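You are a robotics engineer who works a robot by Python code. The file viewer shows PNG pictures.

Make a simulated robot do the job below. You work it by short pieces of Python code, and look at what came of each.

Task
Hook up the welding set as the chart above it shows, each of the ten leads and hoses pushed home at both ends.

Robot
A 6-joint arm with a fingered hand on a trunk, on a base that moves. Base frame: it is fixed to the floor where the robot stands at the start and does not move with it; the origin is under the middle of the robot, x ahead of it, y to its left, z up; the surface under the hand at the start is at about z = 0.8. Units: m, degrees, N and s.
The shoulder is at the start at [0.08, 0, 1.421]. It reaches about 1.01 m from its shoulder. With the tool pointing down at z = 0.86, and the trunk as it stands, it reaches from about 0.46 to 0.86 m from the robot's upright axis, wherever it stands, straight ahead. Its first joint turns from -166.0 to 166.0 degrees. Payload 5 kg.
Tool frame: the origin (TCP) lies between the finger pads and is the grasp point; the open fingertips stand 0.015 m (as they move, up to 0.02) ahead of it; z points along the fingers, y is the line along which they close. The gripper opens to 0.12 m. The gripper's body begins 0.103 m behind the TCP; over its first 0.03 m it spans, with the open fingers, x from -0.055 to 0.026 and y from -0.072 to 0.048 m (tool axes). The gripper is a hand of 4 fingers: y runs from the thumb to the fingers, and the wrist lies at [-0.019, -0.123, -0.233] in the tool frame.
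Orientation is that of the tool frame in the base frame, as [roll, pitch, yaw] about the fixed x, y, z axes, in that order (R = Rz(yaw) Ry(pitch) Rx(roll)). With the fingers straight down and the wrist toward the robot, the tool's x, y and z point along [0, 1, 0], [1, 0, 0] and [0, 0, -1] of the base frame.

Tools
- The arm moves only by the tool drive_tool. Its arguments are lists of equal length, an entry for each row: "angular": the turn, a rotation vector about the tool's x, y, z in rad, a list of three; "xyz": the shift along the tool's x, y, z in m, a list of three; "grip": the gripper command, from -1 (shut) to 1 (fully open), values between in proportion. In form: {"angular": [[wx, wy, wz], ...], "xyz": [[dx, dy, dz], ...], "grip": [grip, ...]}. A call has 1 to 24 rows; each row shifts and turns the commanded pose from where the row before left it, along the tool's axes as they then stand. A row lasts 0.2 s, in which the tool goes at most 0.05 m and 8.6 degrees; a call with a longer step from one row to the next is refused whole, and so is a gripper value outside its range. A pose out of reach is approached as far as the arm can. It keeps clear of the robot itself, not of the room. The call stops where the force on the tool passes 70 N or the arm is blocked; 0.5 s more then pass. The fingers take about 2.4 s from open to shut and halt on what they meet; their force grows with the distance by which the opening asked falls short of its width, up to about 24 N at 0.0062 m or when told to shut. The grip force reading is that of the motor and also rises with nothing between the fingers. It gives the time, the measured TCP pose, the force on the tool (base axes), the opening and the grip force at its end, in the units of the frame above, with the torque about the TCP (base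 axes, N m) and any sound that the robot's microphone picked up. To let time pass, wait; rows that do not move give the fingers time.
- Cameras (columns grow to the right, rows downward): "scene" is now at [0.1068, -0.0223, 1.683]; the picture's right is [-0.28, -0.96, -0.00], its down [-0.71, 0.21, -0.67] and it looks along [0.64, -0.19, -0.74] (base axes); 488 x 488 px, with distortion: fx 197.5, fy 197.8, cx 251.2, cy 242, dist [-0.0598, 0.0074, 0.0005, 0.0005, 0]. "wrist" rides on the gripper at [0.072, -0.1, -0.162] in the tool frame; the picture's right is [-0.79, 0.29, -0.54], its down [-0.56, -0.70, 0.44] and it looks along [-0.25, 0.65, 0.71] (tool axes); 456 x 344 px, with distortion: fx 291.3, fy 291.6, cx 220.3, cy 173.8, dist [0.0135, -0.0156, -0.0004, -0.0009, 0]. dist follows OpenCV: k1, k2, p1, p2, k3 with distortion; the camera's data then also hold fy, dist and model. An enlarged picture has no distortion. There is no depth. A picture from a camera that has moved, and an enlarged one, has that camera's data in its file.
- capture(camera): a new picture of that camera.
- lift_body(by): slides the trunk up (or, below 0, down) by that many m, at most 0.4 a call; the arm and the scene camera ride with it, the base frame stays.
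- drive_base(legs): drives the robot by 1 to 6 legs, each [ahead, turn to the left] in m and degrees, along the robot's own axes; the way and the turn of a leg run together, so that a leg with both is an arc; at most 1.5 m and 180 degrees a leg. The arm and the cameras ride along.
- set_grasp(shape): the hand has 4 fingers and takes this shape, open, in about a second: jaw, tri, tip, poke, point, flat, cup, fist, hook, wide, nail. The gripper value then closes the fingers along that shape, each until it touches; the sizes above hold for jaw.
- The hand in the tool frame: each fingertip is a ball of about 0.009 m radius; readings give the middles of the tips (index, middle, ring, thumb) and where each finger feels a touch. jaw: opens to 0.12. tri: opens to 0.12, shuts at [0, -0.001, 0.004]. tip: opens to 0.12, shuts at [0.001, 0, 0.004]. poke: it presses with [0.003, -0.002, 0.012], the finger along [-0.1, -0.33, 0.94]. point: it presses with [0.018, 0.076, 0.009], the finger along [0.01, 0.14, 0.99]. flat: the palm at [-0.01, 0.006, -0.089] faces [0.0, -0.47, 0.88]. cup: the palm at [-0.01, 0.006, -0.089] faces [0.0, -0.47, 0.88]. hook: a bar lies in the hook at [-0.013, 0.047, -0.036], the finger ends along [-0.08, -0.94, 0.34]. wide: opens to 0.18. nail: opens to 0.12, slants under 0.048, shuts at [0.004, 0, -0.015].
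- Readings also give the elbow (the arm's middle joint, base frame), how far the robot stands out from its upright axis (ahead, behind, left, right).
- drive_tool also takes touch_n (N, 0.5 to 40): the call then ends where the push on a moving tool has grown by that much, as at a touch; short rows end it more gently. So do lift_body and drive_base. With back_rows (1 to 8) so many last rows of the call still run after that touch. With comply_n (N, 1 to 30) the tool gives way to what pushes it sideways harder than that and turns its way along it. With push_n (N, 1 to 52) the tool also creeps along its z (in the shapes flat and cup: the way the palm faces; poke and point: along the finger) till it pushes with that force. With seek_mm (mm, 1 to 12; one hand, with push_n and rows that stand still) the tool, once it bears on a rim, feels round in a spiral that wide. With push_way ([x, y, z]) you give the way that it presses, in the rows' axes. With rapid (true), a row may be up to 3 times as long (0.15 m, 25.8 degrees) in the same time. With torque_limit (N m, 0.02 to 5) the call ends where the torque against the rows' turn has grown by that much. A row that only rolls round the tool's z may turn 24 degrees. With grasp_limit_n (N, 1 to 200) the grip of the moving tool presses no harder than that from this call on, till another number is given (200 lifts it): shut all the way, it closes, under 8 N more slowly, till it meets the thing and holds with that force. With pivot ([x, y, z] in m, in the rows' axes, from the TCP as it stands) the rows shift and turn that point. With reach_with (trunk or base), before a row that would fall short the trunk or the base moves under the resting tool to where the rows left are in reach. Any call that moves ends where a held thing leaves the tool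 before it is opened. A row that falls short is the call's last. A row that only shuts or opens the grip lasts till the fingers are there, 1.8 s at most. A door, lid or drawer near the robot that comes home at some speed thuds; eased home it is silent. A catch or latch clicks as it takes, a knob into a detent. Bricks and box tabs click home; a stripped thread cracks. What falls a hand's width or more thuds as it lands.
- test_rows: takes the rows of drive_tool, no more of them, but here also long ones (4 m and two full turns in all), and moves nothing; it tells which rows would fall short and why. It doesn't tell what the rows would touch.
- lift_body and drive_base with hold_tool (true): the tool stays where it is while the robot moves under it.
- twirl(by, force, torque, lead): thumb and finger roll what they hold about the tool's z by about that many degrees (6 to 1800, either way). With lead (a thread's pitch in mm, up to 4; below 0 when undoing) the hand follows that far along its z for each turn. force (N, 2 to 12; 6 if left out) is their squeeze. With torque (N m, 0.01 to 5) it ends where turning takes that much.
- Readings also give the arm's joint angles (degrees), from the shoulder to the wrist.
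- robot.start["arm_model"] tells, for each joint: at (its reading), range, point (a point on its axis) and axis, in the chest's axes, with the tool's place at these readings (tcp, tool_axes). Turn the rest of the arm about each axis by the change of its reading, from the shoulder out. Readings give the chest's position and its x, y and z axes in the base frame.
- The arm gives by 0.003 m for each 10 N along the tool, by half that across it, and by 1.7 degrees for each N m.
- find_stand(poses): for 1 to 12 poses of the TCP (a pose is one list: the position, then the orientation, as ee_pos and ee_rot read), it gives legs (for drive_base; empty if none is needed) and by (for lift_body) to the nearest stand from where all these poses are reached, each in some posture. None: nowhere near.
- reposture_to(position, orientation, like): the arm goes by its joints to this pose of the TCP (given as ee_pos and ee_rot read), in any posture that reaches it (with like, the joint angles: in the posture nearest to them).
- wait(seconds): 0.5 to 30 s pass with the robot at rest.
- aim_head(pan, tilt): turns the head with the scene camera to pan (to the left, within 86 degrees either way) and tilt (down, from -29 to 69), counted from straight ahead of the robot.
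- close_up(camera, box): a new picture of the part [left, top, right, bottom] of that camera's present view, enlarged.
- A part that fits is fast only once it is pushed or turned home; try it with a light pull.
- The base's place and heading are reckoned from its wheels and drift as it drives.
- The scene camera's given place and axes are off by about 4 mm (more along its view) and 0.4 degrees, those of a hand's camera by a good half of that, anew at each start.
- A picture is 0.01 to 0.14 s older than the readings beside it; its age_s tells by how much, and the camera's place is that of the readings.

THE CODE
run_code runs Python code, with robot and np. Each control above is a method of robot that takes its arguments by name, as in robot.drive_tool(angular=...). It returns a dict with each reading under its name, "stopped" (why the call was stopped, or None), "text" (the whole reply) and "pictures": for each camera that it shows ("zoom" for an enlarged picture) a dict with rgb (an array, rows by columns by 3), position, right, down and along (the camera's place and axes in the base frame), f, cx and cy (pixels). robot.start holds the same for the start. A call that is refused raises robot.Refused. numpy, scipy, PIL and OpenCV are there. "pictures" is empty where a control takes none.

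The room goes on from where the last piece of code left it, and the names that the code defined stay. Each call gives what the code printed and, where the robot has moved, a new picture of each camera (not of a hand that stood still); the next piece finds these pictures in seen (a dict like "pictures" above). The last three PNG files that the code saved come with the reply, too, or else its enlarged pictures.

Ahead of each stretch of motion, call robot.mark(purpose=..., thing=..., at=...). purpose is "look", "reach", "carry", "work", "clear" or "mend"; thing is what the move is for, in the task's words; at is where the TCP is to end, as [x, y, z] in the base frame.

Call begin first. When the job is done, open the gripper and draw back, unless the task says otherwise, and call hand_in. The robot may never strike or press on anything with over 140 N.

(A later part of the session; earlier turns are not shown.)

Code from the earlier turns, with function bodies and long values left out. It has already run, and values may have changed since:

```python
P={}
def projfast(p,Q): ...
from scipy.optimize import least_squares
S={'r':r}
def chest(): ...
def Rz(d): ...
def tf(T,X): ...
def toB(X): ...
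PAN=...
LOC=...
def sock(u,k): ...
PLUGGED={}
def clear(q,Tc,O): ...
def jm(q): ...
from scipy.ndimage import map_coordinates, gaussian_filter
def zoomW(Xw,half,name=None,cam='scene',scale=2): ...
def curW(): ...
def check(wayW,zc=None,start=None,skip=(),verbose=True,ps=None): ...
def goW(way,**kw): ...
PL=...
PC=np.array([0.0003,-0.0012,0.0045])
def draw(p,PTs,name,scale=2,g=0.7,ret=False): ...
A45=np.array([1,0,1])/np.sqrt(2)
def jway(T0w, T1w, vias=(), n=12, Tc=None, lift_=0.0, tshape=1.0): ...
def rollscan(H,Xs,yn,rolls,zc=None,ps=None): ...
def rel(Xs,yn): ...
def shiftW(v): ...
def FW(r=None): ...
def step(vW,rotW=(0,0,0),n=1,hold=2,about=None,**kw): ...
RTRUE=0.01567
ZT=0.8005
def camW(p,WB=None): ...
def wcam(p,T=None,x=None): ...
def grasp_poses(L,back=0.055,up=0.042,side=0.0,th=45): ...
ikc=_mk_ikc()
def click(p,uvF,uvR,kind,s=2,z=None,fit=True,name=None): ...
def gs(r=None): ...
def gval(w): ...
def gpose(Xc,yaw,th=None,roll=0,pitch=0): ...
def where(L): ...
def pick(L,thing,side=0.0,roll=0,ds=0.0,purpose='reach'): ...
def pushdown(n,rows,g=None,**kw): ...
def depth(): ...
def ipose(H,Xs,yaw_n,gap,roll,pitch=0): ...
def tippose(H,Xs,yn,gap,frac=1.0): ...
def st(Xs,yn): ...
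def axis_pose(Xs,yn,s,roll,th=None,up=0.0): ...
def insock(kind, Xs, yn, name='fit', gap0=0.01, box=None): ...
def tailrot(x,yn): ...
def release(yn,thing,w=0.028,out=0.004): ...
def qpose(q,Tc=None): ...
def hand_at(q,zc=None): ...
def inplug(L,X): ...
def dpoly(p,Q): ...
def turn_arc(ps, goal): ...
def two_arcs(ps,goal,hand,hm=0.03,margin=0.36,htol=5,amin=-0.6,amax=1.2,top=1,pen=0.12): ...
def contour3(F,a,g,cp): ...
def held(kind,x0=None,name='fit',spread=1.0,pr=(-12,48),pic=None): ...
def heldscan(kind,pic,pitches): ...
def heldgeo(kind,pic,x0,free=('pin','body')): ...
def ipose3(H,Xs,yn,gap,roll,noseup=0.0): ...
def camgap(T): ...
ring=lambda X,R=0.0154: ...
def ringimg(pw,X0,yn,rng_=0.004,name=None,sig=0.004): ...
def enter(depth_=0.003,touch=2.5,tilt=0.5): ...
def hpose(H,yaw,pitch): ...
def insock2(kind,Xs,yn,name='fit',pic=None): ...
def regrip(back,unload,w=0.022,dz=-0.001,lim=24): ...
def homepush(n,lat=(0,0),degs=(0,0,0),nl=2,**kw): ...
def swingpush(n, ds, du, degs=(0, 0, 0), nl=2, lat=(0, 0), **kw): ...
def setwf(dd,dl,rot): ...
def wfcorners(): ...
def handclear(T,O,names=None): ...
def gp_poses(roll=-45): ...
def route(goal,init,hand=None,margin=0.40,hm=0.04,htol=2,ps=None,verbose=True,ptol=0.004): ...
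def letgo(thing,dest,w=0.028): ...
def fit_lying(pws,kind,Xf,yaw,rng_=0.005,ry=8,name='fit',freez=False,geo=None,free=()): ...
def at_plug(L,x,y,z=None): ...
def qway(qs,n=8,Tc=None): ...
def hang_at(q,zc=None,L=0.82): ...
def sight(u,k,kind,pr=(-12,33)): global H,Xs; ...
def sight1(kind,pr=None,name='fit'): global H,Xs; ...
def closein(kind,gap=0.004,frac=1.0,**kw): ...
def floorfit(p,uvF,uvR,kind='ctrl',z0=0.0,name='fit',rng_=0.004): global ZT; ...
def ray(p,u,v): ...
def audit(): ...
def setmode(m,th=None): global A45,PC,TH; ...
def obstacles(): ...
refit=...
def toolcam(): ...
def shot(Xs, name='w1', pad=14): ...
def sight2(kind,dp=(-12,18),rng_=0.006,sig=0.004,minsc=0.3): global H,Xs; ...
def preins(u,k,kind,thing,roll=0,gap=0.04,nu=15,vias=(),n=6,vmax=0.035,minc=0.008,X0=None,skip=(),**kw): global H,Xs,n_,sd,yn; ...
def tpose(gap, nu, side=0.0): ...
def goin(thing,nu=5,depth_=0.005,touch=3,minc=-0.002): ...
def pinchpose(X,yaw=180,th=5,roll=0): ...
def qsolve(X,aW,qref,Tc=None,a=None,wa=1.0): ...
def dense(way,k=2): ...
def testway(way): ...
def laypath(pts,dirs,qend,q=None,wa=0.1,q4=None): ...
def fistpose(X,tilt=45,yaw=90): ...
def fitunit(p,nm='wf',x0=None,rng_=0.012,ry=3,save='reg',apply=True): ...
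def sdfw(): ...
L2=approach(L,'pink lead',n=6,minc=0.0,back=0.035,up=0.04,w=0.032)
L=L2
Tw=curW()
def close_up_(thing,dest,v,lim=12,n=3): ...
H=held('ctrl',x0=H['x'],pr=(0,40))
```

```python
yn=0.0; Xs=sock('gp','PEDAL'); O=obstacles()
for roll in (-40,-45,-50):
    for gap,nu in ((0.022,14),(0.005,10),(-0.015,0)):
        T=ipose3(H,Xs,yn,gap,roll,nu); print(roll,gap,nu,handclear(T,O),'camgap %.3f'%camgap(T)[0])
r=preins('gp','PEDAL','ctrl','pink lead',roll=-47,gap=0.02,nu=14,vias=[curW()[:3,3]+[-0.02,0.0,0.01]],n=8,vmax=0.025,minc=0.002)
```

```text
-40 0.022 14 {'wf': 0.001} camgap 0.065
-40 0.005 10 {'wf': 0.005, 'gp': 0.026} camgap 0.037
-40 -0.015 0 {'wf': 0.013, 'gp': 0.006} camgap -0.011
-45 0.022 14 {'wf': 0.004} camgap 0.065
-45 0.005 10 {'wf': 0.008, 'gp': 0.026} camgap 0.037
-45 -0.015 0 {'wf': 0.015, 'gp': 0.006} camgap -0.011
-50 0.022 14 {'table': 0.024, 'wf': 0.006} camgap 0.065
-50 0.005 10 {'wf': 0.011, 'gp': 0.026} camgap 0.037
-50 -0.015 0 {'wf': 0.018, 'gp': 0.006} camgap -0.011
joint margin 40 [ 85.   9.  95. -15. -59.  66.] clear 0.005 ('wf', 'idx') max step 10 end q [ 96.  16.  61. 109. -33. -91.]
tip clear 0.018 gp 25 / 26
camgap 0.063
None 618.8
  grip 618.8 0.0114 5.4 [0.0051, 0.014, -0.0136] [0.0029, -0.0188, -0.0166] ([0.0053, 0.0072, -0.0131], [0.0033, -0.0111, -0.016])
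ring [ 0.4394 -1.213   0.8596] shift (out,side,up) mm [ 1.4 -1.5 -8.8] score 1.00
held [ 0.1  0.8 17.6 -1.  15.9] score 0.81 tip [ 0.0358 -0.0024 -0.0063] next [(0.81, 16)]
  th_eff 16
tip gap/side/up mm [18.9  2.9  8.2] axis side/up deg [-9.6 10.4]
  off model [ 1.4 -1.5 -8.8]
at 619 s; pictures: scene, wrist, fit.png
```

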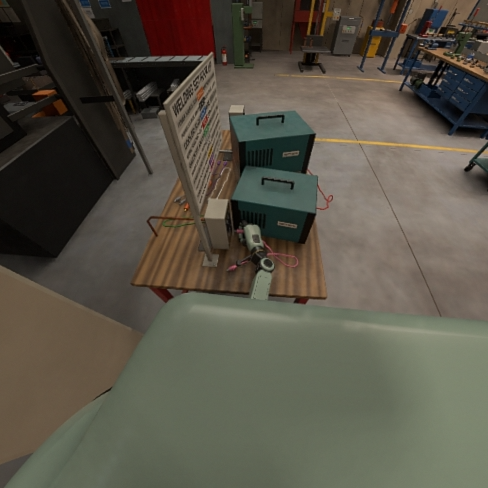

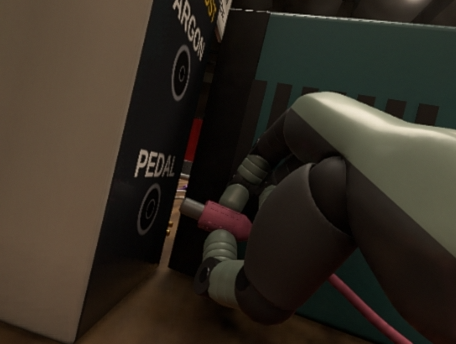

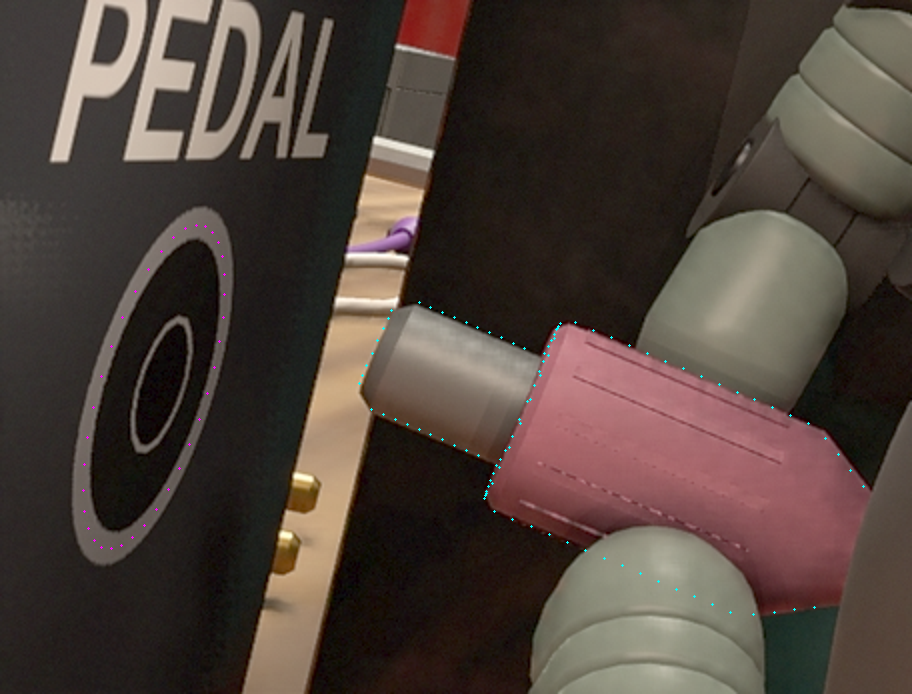

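```python
LOC['gp']={'ARGON':(0,0.149),'PEDAL':(0,0.0588)}
def near(kind,gap=0.005,nu=7,roll=None,minc=0.002,vmax=0.012):
    roll=S['roll'] if roll is None else roll; T=ipose3(H,Xs,yn,gap,roll,nu); ck=check([T]); print('camgap %.3f'%camgap(T)[0])
    if not(ck and ck[0]>3 and ck[1]>minc): print('NOT MOVED'); return
    r=goW([T],vmax=vmax,wmax=5,quiet=True,nmin=2); print(r['stopped'],r['time_s']); gs(); return sight2(kind,rng_=0.003,sig=0.003)
near('ctrl',0.005,7,-45)
```

```text
joint margin 51 [ 94.  14.  65. 104. -28. -88.] clear 0.007 ('wf', 'idx') max step 5 end q [ 92.  13.  68.  98. -23. -84.]
camgap 0.031
None 619.8
  grip 619.8 0.0119 5.7 [0.0051, 0.014, -0.0136] [0.0029, -0.0188, -0.0166] ([0.0049, 0.0067, -0.0142], [0.0036, -0.012, -0.0155])
ring [ 0.4399 -1.2167  0.8611] shift (out,side,up) mm [ 0.5 -3.7  1.5] score 0.90
held [ 1.   0.2 17.8 -0.4 15.8] score 0.76 tip [ 0.0357 -0.0019 -0.0059] next [(0.76, 16)]
  th_eff 16
tip gap/side/up mm [ 3.9  2.4 -0.2] axis side/up deg [-4.4  5.1]
at 620 s; pictures: scene, wrist, fit.png
```

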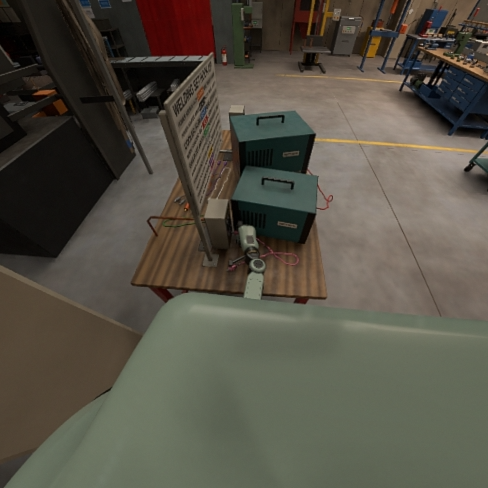

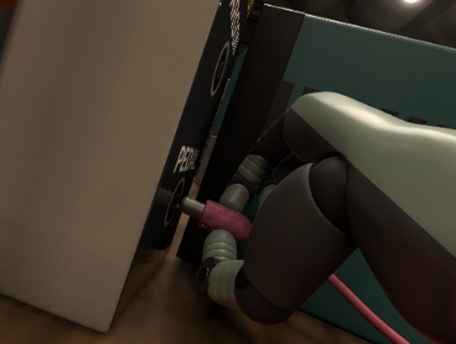

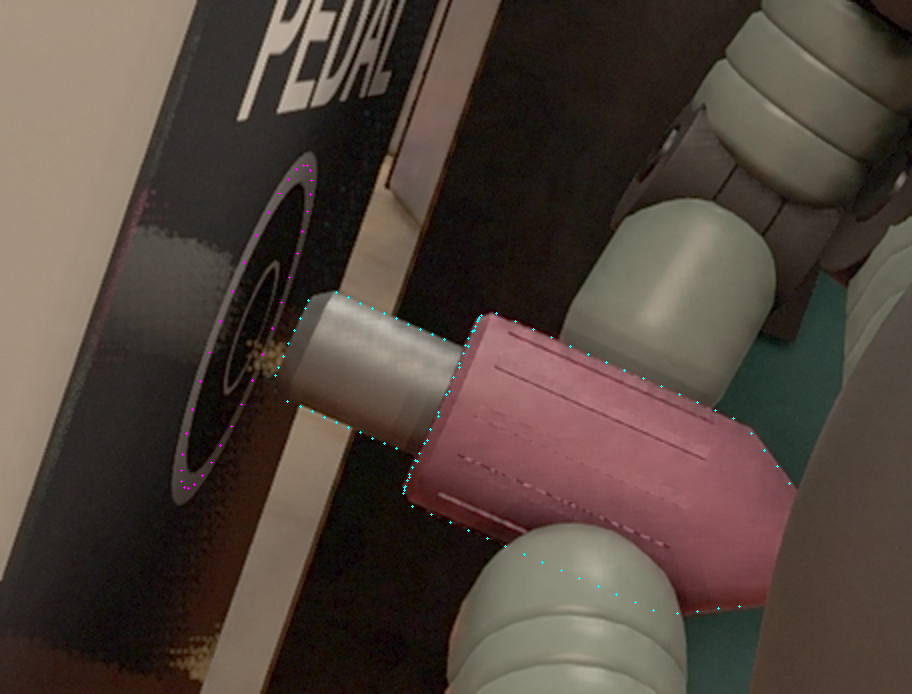

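```python
def ringfine(z,X0,yn,fy=False):
    pw=camW(z); gi=gaussian_filter((z['rgb']/255.).mean(2),0.6); X=X0.copy(); an=np.radians(np.arange(0,360,3)); y_=yn
    for it in range(3):
        Rn=Rz(y_); E=np.outer(np.cos(an),Rn[:,1])+np.outer(np.sin(an),[0,0,1]); rr=np.linspace(-0.0032,0.0032,33)
        pr=np.array([map_coordinates(gi,projfast(pw,X+E*(RTRUE+d))[:,::-1].T,order=1,mode='nearest') for d in rr]).T
        lo=np.maximum(pr[:,:3].mean(1),pr[:,-3:].mean(1)); hi=pr.max(1); ok=(hi-lo>0.45*np.median(hi-lo))&(hi-lo>0.03)&(lo<np.median(lo)+0.4*np.median(hi-lo))
        w=np.clip((pr-(lo+0.3*(hi-lo))[:,None])/(0.4*(hi-lo)[:,None]+1e-6),0,1); dc=(w*rr).sum(1)/(w.sum(1)+1e-9)
        uv=projfast(pw,X+E*(RTRUE+dc[:,None])); D=np.outer(-np.sin(an),Rn[:,1])+np.outer(np.cos(an),[0,0,1]); t=projfast(pw,X+E*RTRUE+D*1e-4)-projfast(pw,X+E*RTRUE); t/=np.linalg.norm(t,axis=1)[:,None]; nn=np.c_[t[:,1],-t[:,0]]
        def res(x):
            R2=Rz(y_+(x[3] if fy else 0)); E2=np.outer(np.cos(an),R2[:,1])+np.outer(np.sin(an),[0,0,1]); return np.r_[((projfast(pw,X+x[:3]/1000+E2*RTRUE)-uv)*nn).sum(1)[ok],x[3]*0.05]
        s=least_squares(res,np.zeros(4),loss='soft_l1',f_scale=0.4); X=X+s.x[:3]/1000; y_+=s.x[3] if fy else 0
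    print('ringfine',X.round(4),'shift (out,side,up)',(Rz(-yn)@(X-X0)*1000).round(1),'yaw %.1f'%y_,'n',ok.sum(),'rms %.2f'%np.sqrt((s.fun**2).mean())); return X
print(RTRUE)
X1=ringfine(P['w1'],Xs,yn); X2=ringfine(P['w1'],Xs,yn,True)
z=zoomW(Xs,40,'w2',cam='wrist',scale=0); X3=ringfine(z,Xs,yn); X4=ringfine(z,Xs,yn,True)
Xa=Xs+[0,0,0.09]; z2=zoomW(Xa,45,'w3',cam='wrist',scale=0); Xa,sc=ringimg(camW(z2),Xa,yn,0.005); Xa=ringfine(z2,Xa,yn,True)
```

```text
0.01567
ringfine [ 0.4398 -1.2163  0.8609] shift (out,side,up) [-0.1  0.4 -0.2] yaw 0.0 n 93 rms 0.47
ringfine [ 0.4397 -1.2153  0.8607] shift (out,side,up) [-0.2  1.4 -0.4] yaw -0.6 n 104 rms 0.19
ringfine [ 0.4399 -1.2164  0.8609] shift (out,side,up) [-0.   0.2 -0.2] yaw 0.0 n 101 rms 0.78
ringfine [ 0.4398 -1.2154  0.8607] shift (out,side,up) [-0.2  1.3 -0.4] yaw -0.6 n 106 rms 0.33
ring [ 0.4406 -1.2183  0.95  ] shift (out,side,up) mm [ 0.6 -1.6 -1.1] score 0.99
ringfine [ 0.4401 -1.2156  0.9508] shift (out,side,up) [-0.4  2.7  0.9] yaw -0.5 n 120 rms 0.30
at 620 s; pictures: 721_zoom.png, 723_zoom.png
```

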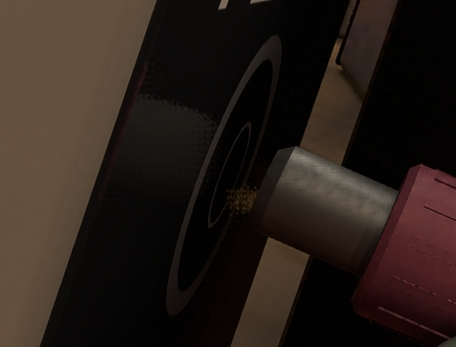

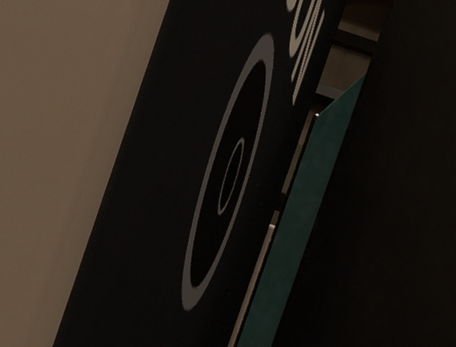

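```python
Xs=(X2+X4)/2; yn=-0.55; n_=Rz(yn)[:,0]; sd=Rz(yn)[:,1]; PAN['gp']=dict(o=np.r_[Xs[:2],ZT],yaw=yn); LOC['gp']={'ARGON':(0,0.1500),'PEDAL':(0,0.0600)}
_s2=sight2
def sight2(kind,dp=(-12,18),rng_=0.006,sig=0.004,minsc=0.3):
    global H,Xs
    z=shot(Xs); X,sc=ringimg(camW(z),Xs,yn,rng_,sig=sig)
    if sc>minsc:
        Xf=ringfine(z,X,yn,True); Xs=Xf if np.linalg.norm(Xf-X)<0.005 else X
    H=held(kind,x0=H['x'],pr=(H['x'][4]+dp[0],H['x'][4]+dp[1]),pic=z,name=None)
    an=np.radians(np.arange(0,360,10)); ring_=tf(np.linalg.inv(curW()),Xs+np.outer(np.cos(an),Rz(yn)[:,1])*RTRUE+np.outer(np.sin(an),[0,0,RTRUE])); p=wcam(z,np.eye(4))
    draw(p,[contour3(H['F'],H['a'],PL[kind],p['position'])[0],ring_],'fit',g=0.6); print('  th_eff %.0f'%(TH-H['x'][4])); return rel(Xs,yn)
rel(Xs,yn)
robot.mark(purpose='work',thing='pink lead into GAS POST PEDAL',at=toB(ipose(H,Xs,yn,-0.015,-45)[:3,3]).tolist())
r=enter(0.005,3); rel(Xs,yn); gs()
```

```text
tip gap/side/up mm [4.1 1.1 0.2] axis side/up deg [-4.9  5.1]
enter: stopped in row 5: the force on the tool changed by as much a 621.3
  F(out,side,up) [ 0.9 -0.3 -0.5] M [0.006 0.01  0.017] pinch [28.7  3.  -3.7] camgap 0.024 heard None
tip gap/side/up mm [-4.2  0.6  0.1] axis side/up deg [-5.  5.]
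  grip 621.3 0.012 7.2 [0.0051, 0.014, -0.0136] [0.0022, -0.0193, -0.0161] ([0.0051, 0.0069, -0.0145], [0.0026, -0.0123, -0.0153])
at 621 s; pictures: scene, wrist
```

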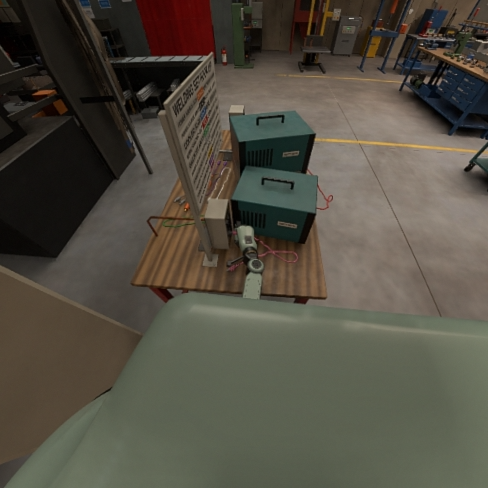

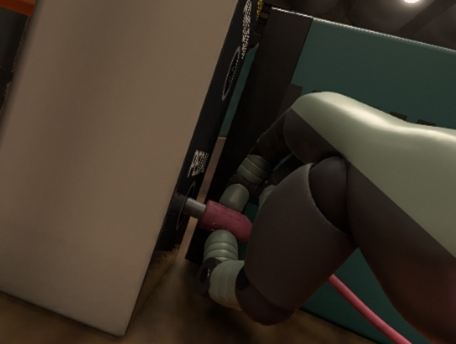

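```python
x,Xr=insock2('ctrl',Xs,yn)
```

```text
ring [ 0.4392 -1.2155  0.8604] shift (out,side,up) mm [-0.5 -0.1 -0.3] score 0.77
in socket: gap 13.4 mm, tail side 7.6 up -5.7 deg score 0.55 pinch [29.3  2.5 -3.7]
at 621 s; pictures: fit.png
```

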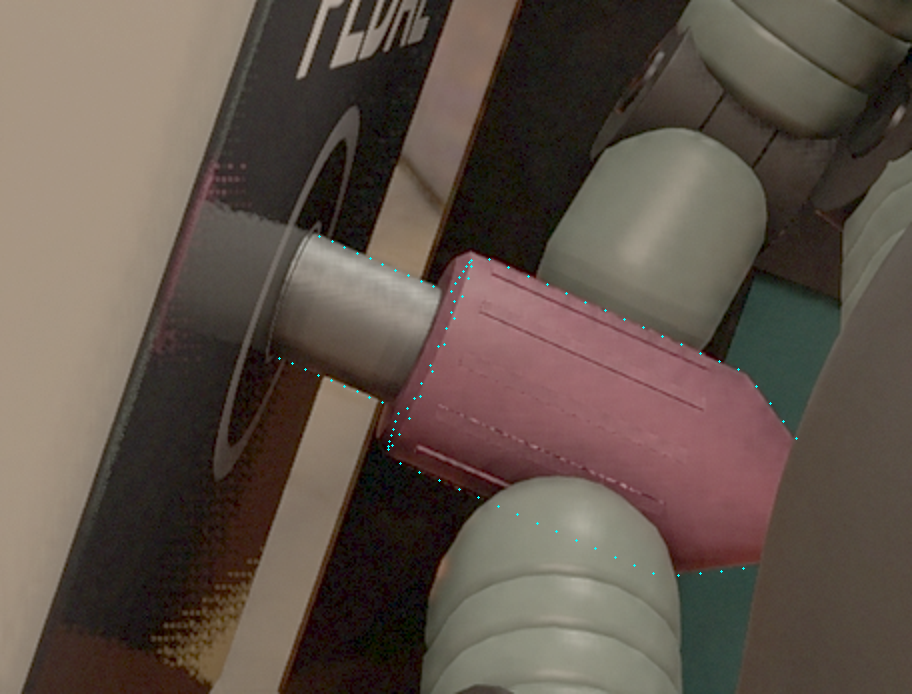

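```python
r=homepush(4,lat=(-2.5,3.4),degs=(0,0,0,0),nl=2); gs(); x,Xr=insock2('ctrl',Xs,yn)
```

```text
None 622.7
  F(out,side,up) [ 2.3  0.6 -1.2] M [ 0.027  0.046 -0.034] pinch [27.8 -0.5 -1.3] camgap 0.022 heard None
  grip 622.7 0.0119 11.7 [0.0054, 0.0142, -0.0156] [0.0026, -0.0188, -0.0175] ([0.0047, 0.006, -0.0148], [0.0027, -0.0111, -0.0171])
ring [ 0.4394 -1.2155  0.8599] shift (out,side,up) mm [-0.3 -0.2 -0.7] score 0.72
in socket: gap 11.4 mm, tail side 2.8 up 1.2 deg score 0.61 pinch [28.4 -0.4  0.2]
at 623 s; pictures: scene, wrist, fit.png
```

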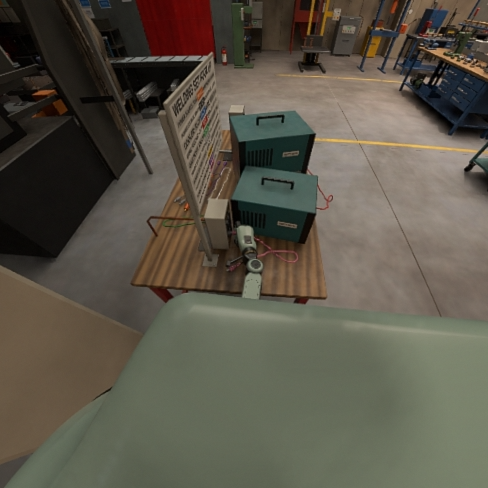

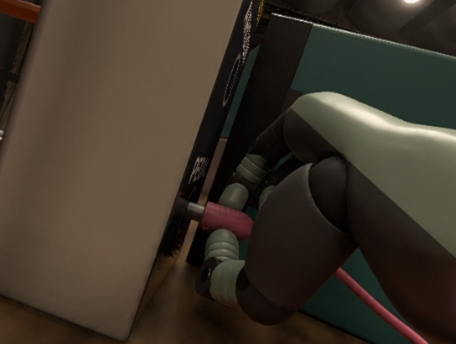

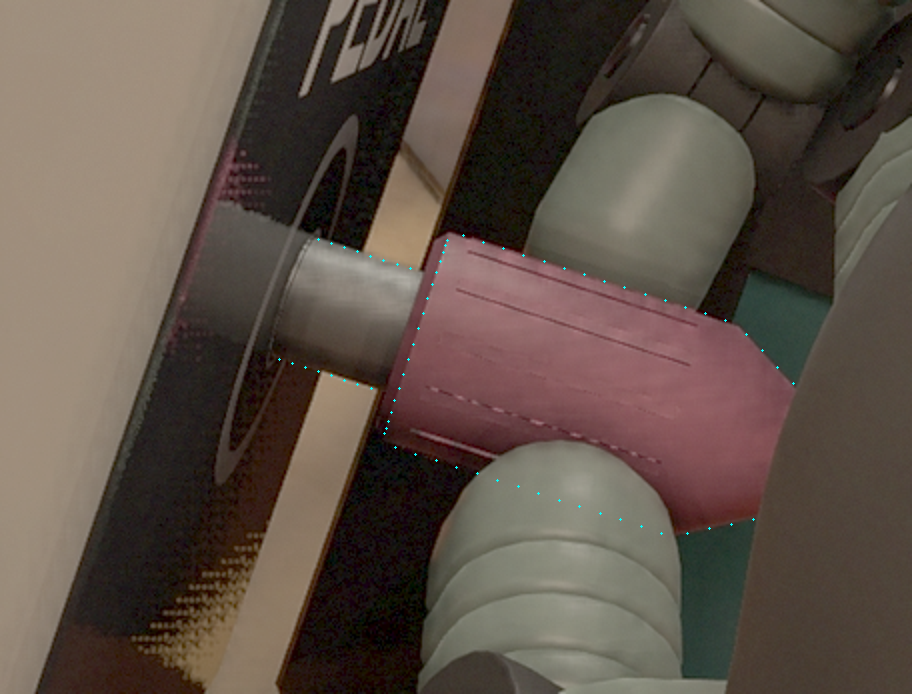

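```python
r=swingpush(10,0,0,(0,0,3,-3,-3,3),grasp_limit_n=24); gs(); x,Xr=insock2('ctrl',Xs,yn)
```

```text
None 624.3
  F(out,side,up) [9.2 5.3 0.1] M [-0.036  0.112 -0.084] pinch [24.3  2.   1.6] camgap 0.020 heard None
  grip 624.3 0.0106 24.0 [0.0115, 0.0133, -0.014] [0.0025, -0.0174, -0.0174] ([0.0104, 0.0073, -0.0155], [0.0027, -0.0102, -0.0165])
ring [ 0.4384 -1.215   0.8612] shift (out,side,up) mm [-1.3  0.3  0.6] score 0.69
in socket: gap 10.1 mm, tail side 6.7 up 5.9 deg score 0.57 pinch [25.2  1.   2.7]
at 624 s; pictures: scene, wrist, fit.png
```

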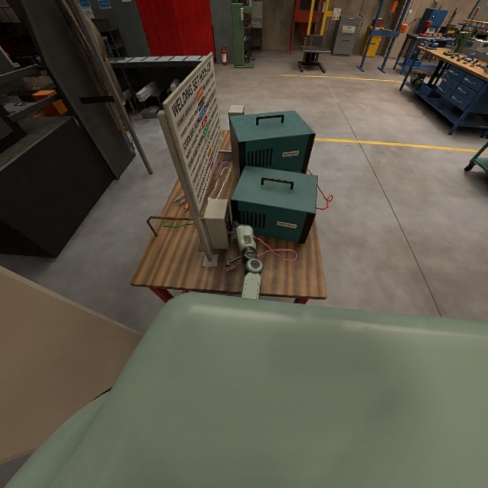

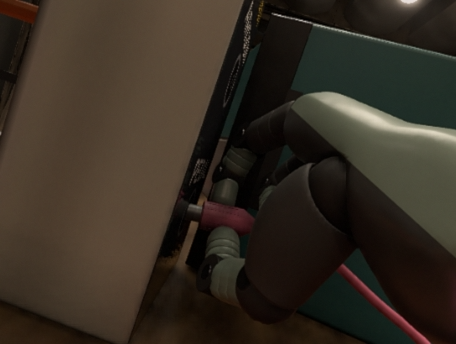

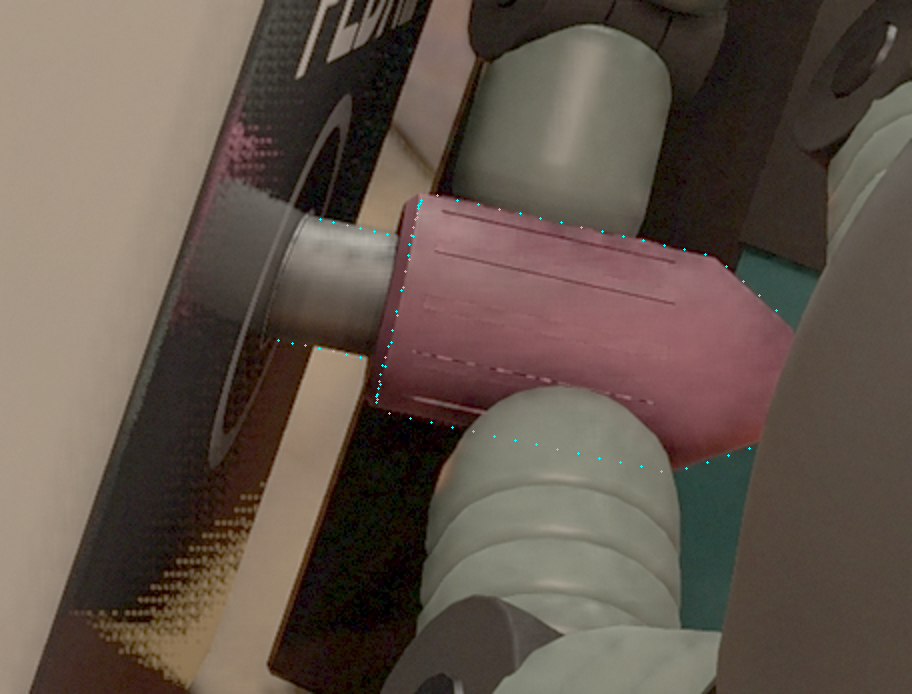

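```python
r=swingpush(10,-5,-5.5,(0,0,0,0),nl=3); gs(); x,Xr=insock2('ctrl',Xs,yn)
```

```text
None 625.2
  F(out,side,up) [7.5 5.8 2.2] M [ 0.013  0.046 -0.039] pinch [21.7 -1.5  0.9] camgap 0.007 heard None
  grip 625.2 0.0106 23.8 [0.0115, 0.0133, -0.014] [0.0025, -0.0174, -0.0174] ([0.011, 0.0088, -0.0147], [0.0031, -0.0104, -0.0171])
ring [ 0.4371 -1.2145  0.8581] shift (out,side,up) mm [-2.7  0.9 -2.6] score 0.04
in socket: gap 11.0 mm, tail side 0.3 up 7.7 deg score 0.36 pinch [26.2 -0.2  4.4]
at 625 s; pictures: scene, wrist, fit.png
```

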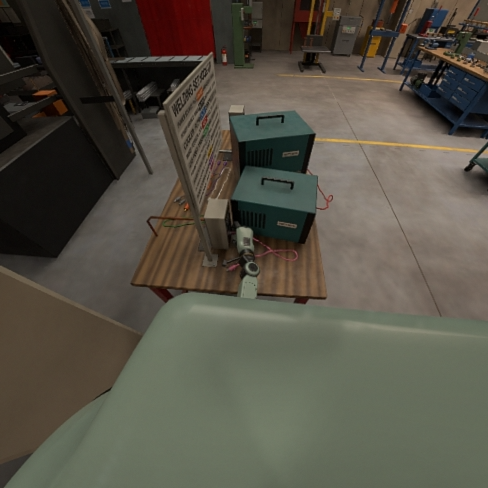

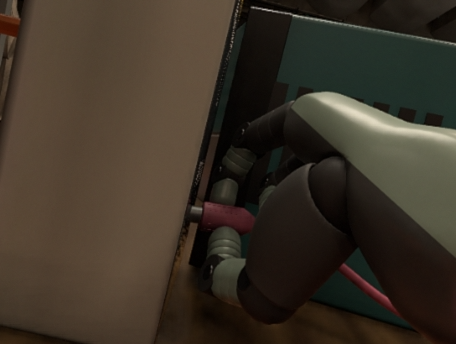

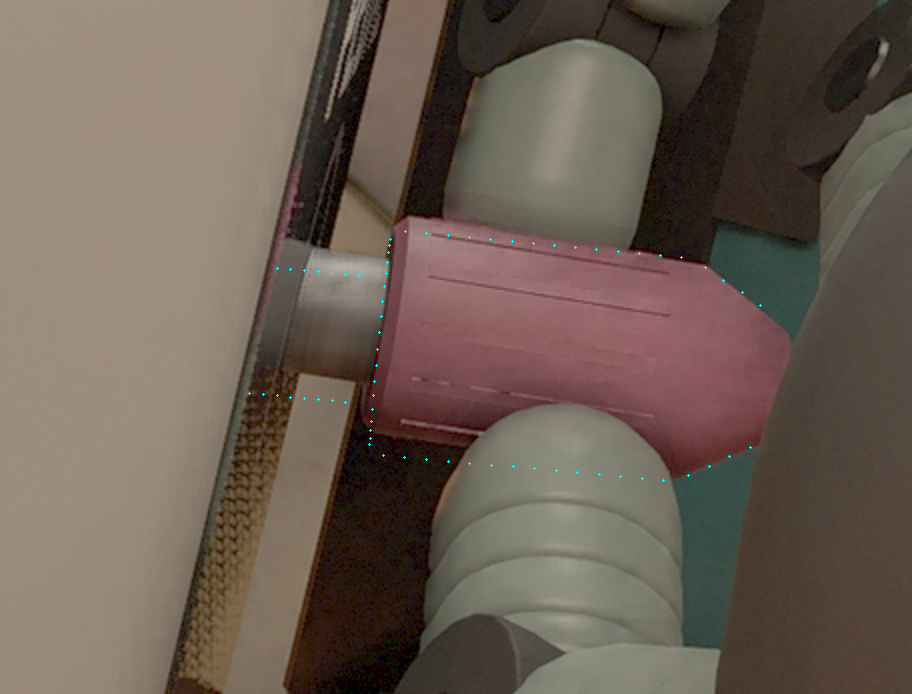

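```python
r=swingpush(21,0,-3,(0,0,4,4,-4,-4,0)); gs(); z=zoomW(Xs+n_*0.015,60,'w1',cam='wrist')
```

```text
None 626.9
  F(out,side,up) [17.  -3.8  3.7] M [-0.018 -0.089  0.032] pinch [17.9 -2.1 -3.1] camgap 0.001 heard None
  grip 626.9 0.0114 24.0 [0.0048, 0.0145, -0.0152] [-0.0013, -0.0165, -0.0184] ([0.0034, 0.0072, -0.0144], [-0.0004, -0.0107, -0.018])
at 627 s; pictures: scene, wrist, w1.png
```

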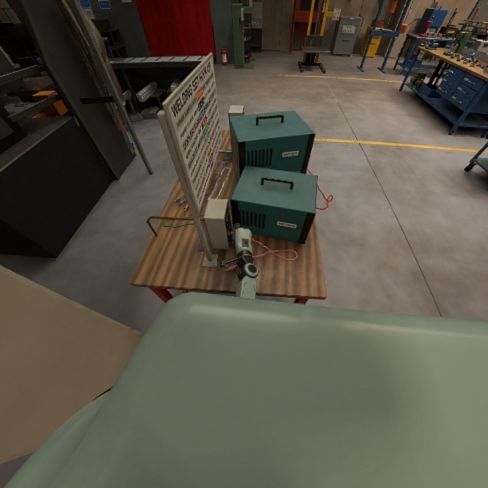

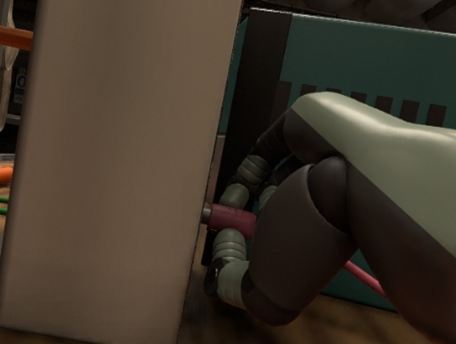

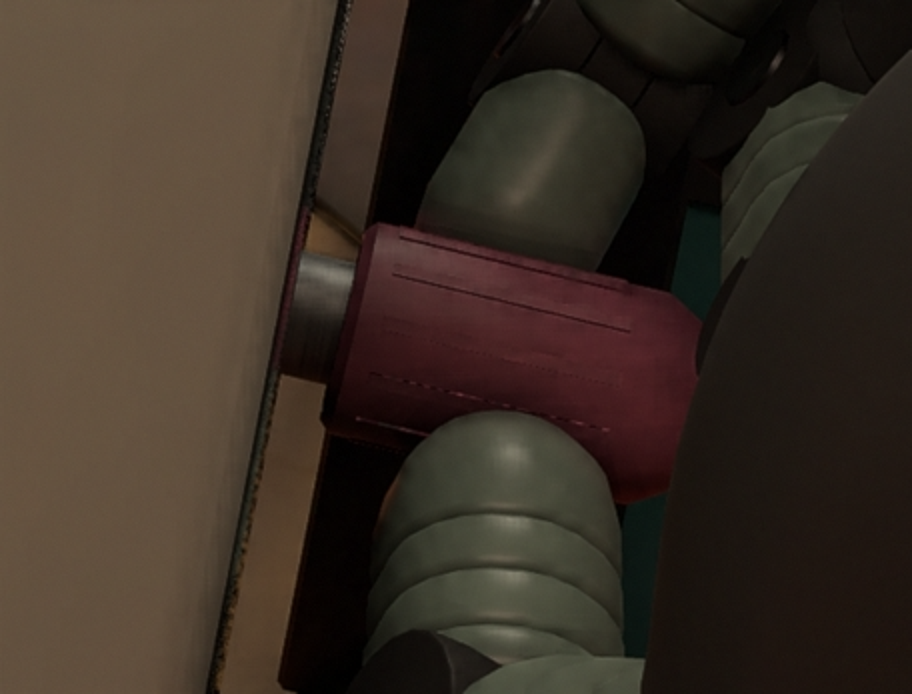

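```python
r=swingpush(24,0,0,(0,4,4,-4,-4,-4,4,0)); gs(); z=zoomW(Xs+n_*0.015,60,'w1',cam='wrist')
```

```text
None 628.8
  F(out,side,up) [21.9 -3.5  2.3] M [ 0.002 -0.108  0.   ] pinch [14.3 -2.  -2.8] camgap -0.004 heard snap
  grip 628.8 0.0124 24.0 [0.0047, 0.0151, -0.0145] [-0.0036, -0.0154, -0.0206] ([0.004, 0.0092, -0.0149], [-0.0028, -0.0093, -0.0171])
at 629 s; pictures: scene, wrist, w1.png
```

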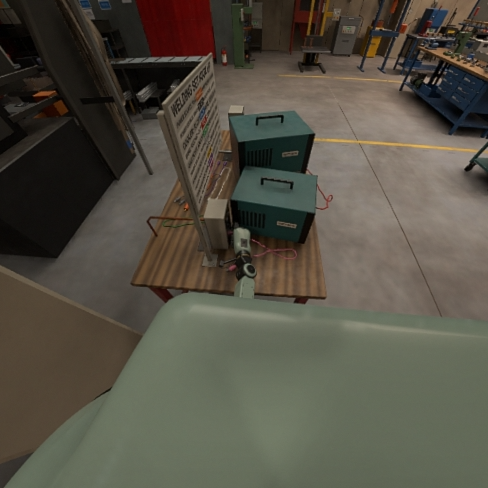

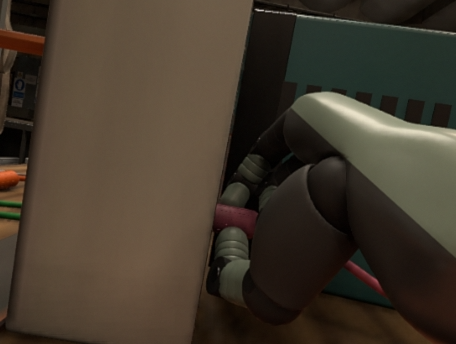

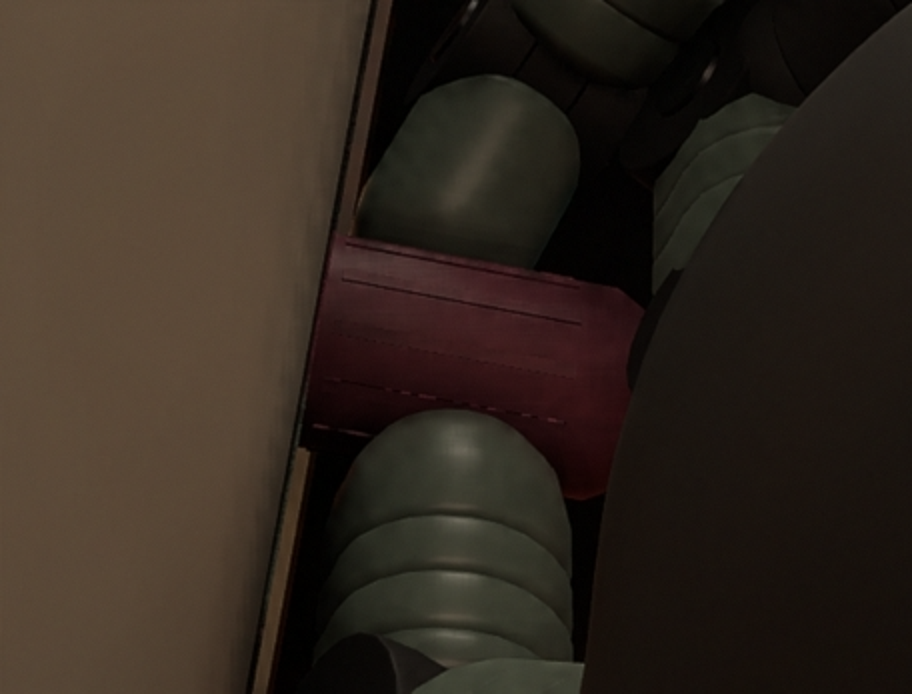

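```python
r=step(n_*0.0135+sd*0.001,n=2,hold=2); st(Xs,yn); z=zoomW(Xs+n_*0.015,60,'w1',cam='wrist'); z=zoomW((0.55,-1.34,0.81),55,'s1')
```

```text
None 629.8 TCP W [ 0.4505 -1.2046  0.849 ] {}
  F W [-0.8 -3.4  2.8] T W [ 0.025 -0.099  0.04 ] tips [0.0052, 0.0144, -0.0135] [-0.0013, -0.0176, -0.0179]
  F(out,side,up) [-0.8 -3.4  2.8] M [ 0.017 -0.12   0.012] pinch [15.8 -1.4 -2.7] camgap -0.000 heard None
at 630 s; pictures: scene, wrist, w1.png, s1.png
```

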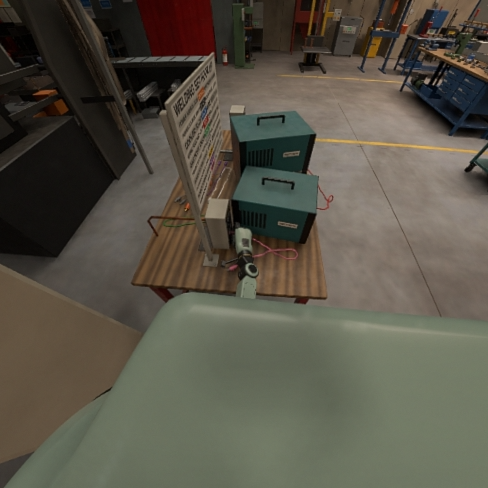

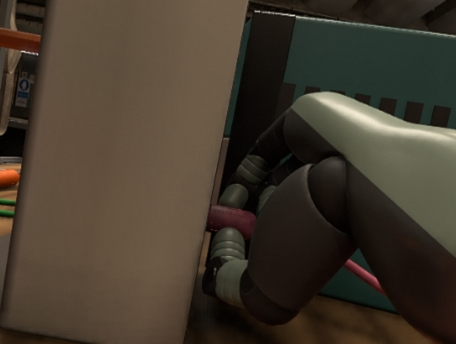

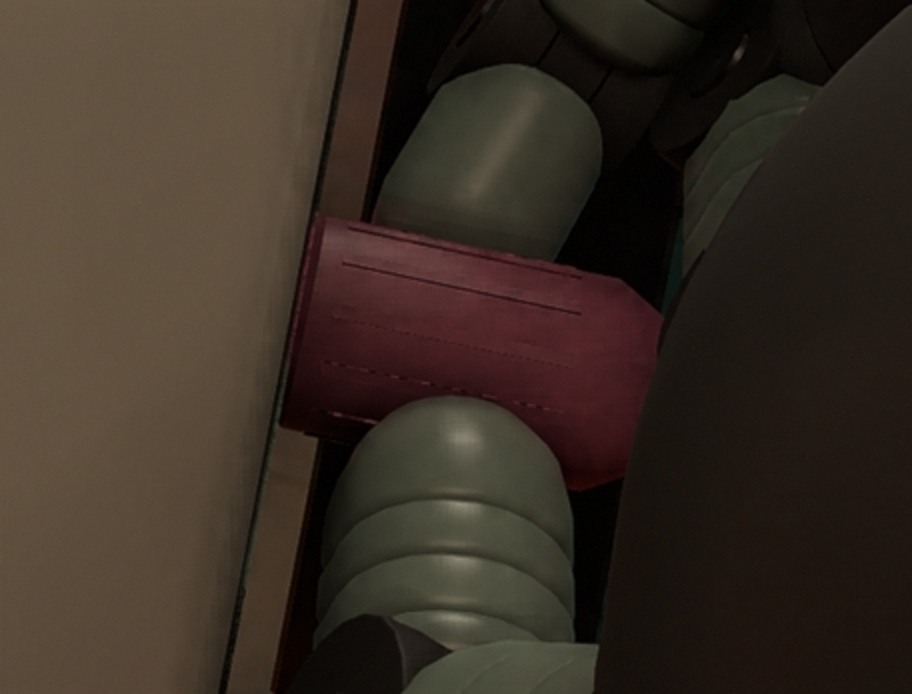

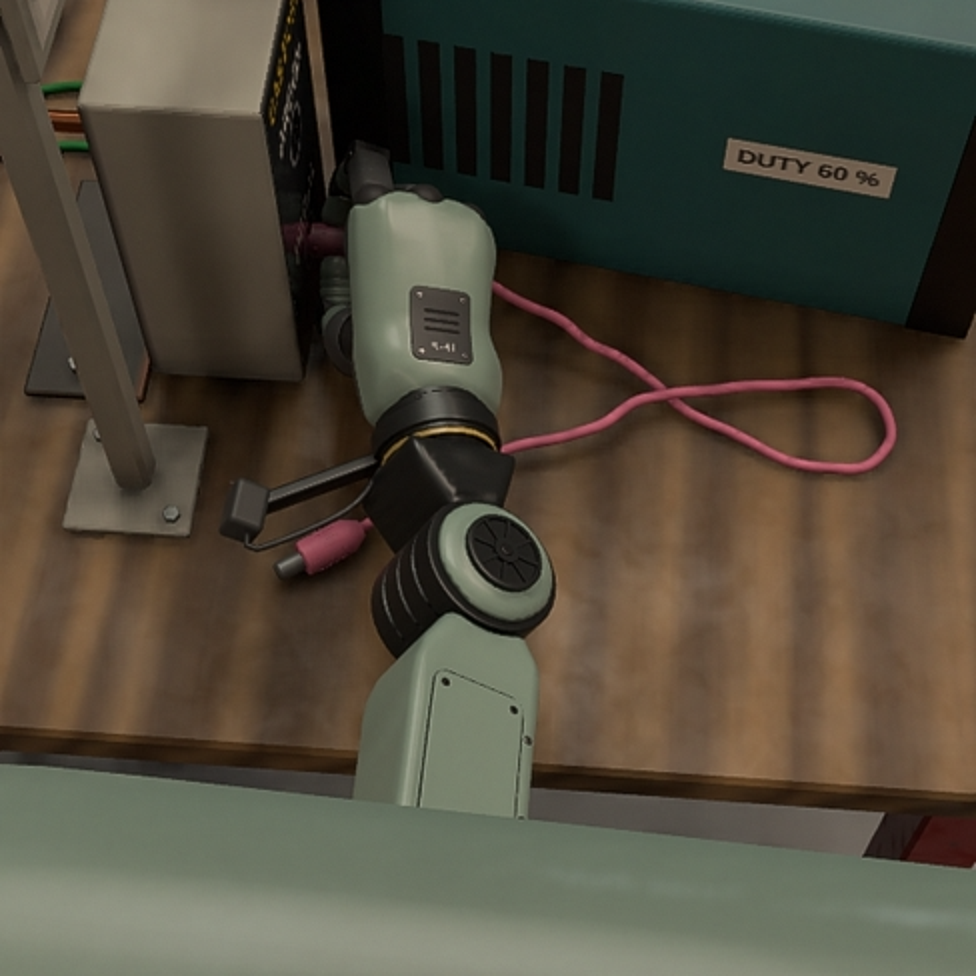

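```python
LA=click(P['s1'],(303,560),(350,535),'ctrl',name='fit2')
r=step(n_*0.0055,n=1,hold=2); st(Xs,yn); z=zoomW(Xs+n_*0.015,60,'w1',cam='wrist')
for roll in (0,-15,-30):
    G=gpose(LA['F']-LA['a']*0.019+[0,0,0.001],LA['yaw'],roll=roll); Tc=S['WB']@chest(); q=ikc(np.linalg.inv(Tc)@G); print(roll,None if q is None else (q.round(0),jm(q),clear(q,Tc,obstacles())[:3]))
```

```text
lying F [ 0.4545 -1.3941  0.8102] yaw -144.1 shift [-0.1  0.6  0.1] score 0.64
   None 630.4 TCP W [ 0.4515 -1.2042  0.8487] {}
  F W [-10.6  -3.6   2.7] T W [-0.013 -0.228 -0.04 ] tips [0.0051, 0.0125, -0.0122] [-0.0001, -0.0171, -0.0183]
  F(out,side,up) [-10.5  -3.7   2.7] M [-0.024 -0.134  0.036] pinch [15.1 -0.8 -2.7] camgap 0.000 heard None
0 (array([100.,  17.,  75.,  47., -87., -38.]), np.float64(27.856136358633094), (np.float64(0.003002147165410373), 'table', 'idx'))
-15 (array([104.,  14.,  74.,  60., -82., -52.]), np.float64(33.45969570698496), (np.float64(-0.00026192826880898704), 'table', 'thIP'))
-30 (array([107.,  13.,  67.,  75., -79., -69.]), np.float64(35.86505259273437), (np.float64(-0.010521640003736111), 'table', 'thIP'))
at 630 s; pictures: scene, wrist, fit2.png, w1.png
```

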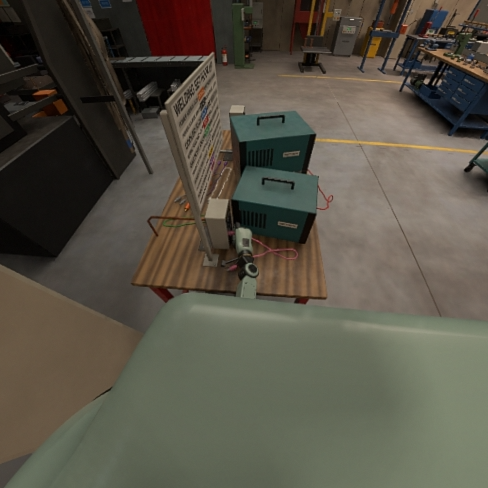

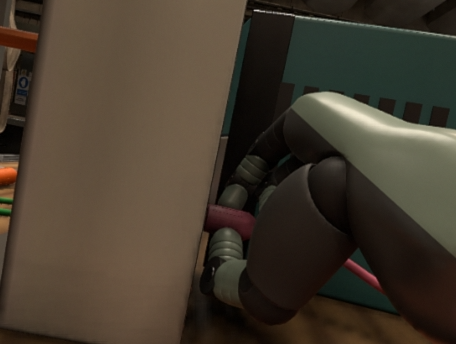

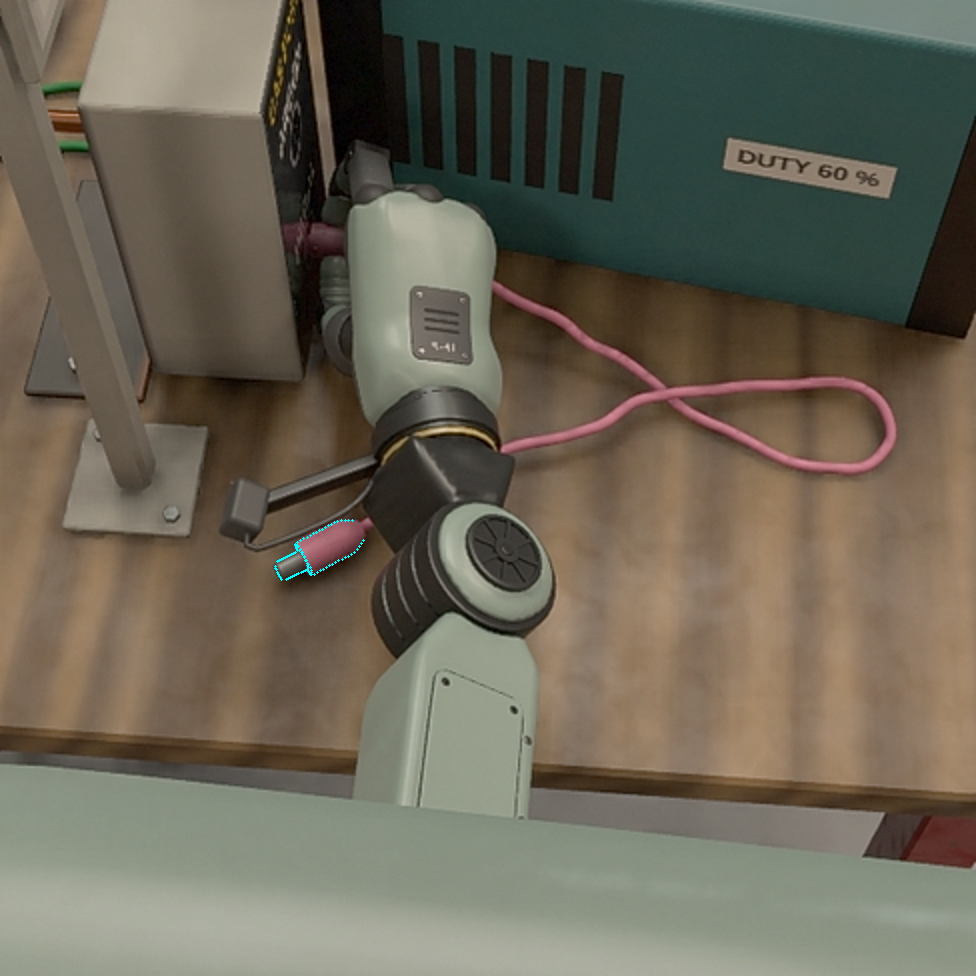

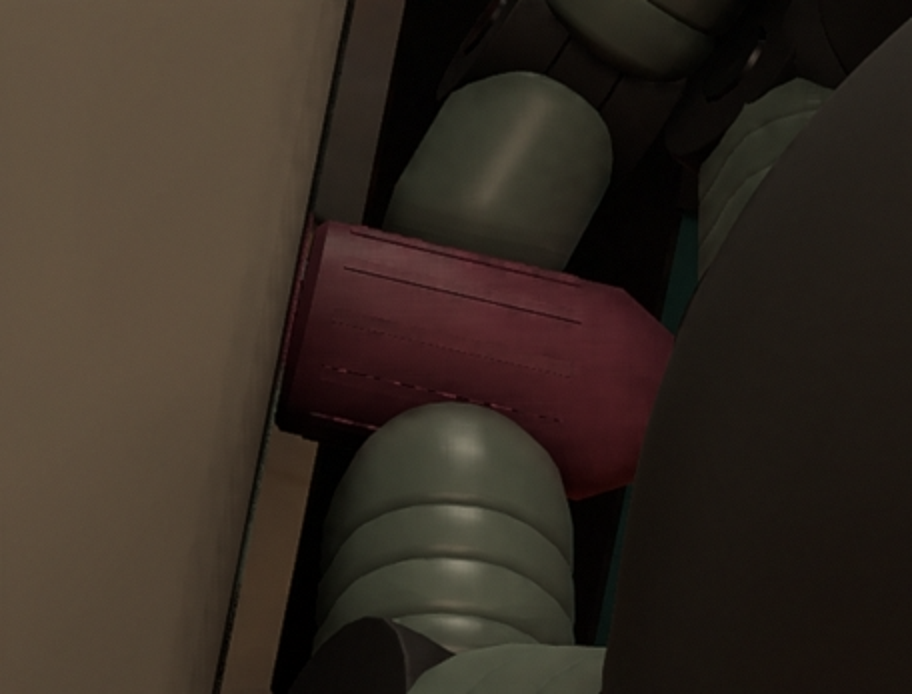

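```python
PLUGGED['gp PEDAL']=(Xs.copy(),yn)
L=LA; G,Tp=grasp_poses(L,back=0.035,up=0.04)
T0_=curW(); zt=T0_[:3,2]; Ta=shiftW(-zt*0.035+n_*0.004); 
way=[Ta]+jway(Ta,Tp,[Ta[:3,3]-zt*0.06+[0.01,0,0.0]],n=8); print(check(way+[G],skip=('plug gp PEDAL',))); check(way[1:],start=Ta)
Hn=dict(tip=PC+A45*0.033,a=A45)
for zc in (1.385,1.28,1.2):
    print(zc); rollscan(Hn,sock('wf','REMOTE'),PAN['wf']['yaw'],(0,-20,-40),zc=zc)
```

```text
joint margin 23 [102.  21.  76.  47. -92. -36.] clear 0.004 ('table', 'idx') max step 10 end q [100.  17.  75.  47. -87. -38.]
(np.float64(23.226429829305957), np.float64(0.003502114277201273), np.float64(9.860683433236957))
joint margin 23 [103.  21.  76.  47. -92. -36.] clear 0.029 ('gp', 'thIP') max step 8 end q [103.  21.  76.  47. -92. -36.]
1.385
0 unreach || unreach
-20 unreach || unreach
-40 unreach || unreach
1.28
0 unreach || unreach
-20 unreach || q [125.  50.  36.  63. -58. -46.] m 22 c 0.009 wf idx
-40 unreach || q [127.  46.  30.  90. -55. -77.] m 16 c 0.010 wf idx
1.2
0 unreach || q [123.  61.  35.  43. -74. -20.] m 21 c 0.009 wf idx
-20 q [129.  54.  40.  59. -65. -39.] m 26 c 0.043 table thIP || q [125.  48.  52.  56. -66. -31.] m 38 c 0.009 wf idx
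-40 q [130.  48.  41.  82. -59. -63.] m 27 c 0.030 table thIP || q [127.  42.  52.  78. -57. -55.] m 37 c 0.009 wf idx
at 630 s; pictures: none, as the robot has not moved
```

```python
letgo('pink lead',Tp[:3,3],w=0.029)
r=goW([Ta],vmax=0.018,quiet=True); FW()
robot.mark(purpose='reach',thing='pink lead (other end)',at=toB(G[:3,3]).tolist())
r=goW(way[1:],grip=gval(0.032),vmax=0.035,quiet=True); print(r['stopped'])
L=refit(L,rng_=0.012,ry=15); z=zoomW((0.55,-1.3,0.83),55,'s1')
```

```text
F W [-0.1 -0.8  0.6] T W [-0.018 -0.009 -0.01 ] tips [0.0039, 0.0251, -0.0154] [0.0032, -0.0254, -0.0157]
None
lying F [ 0.4547 -1.3964  0.8102] yaw -142.9 shift [ 0.2 -2.3  1.2] score 0.66
at 637 s; pictures: scene, wrist, fit.png, s1.png
```

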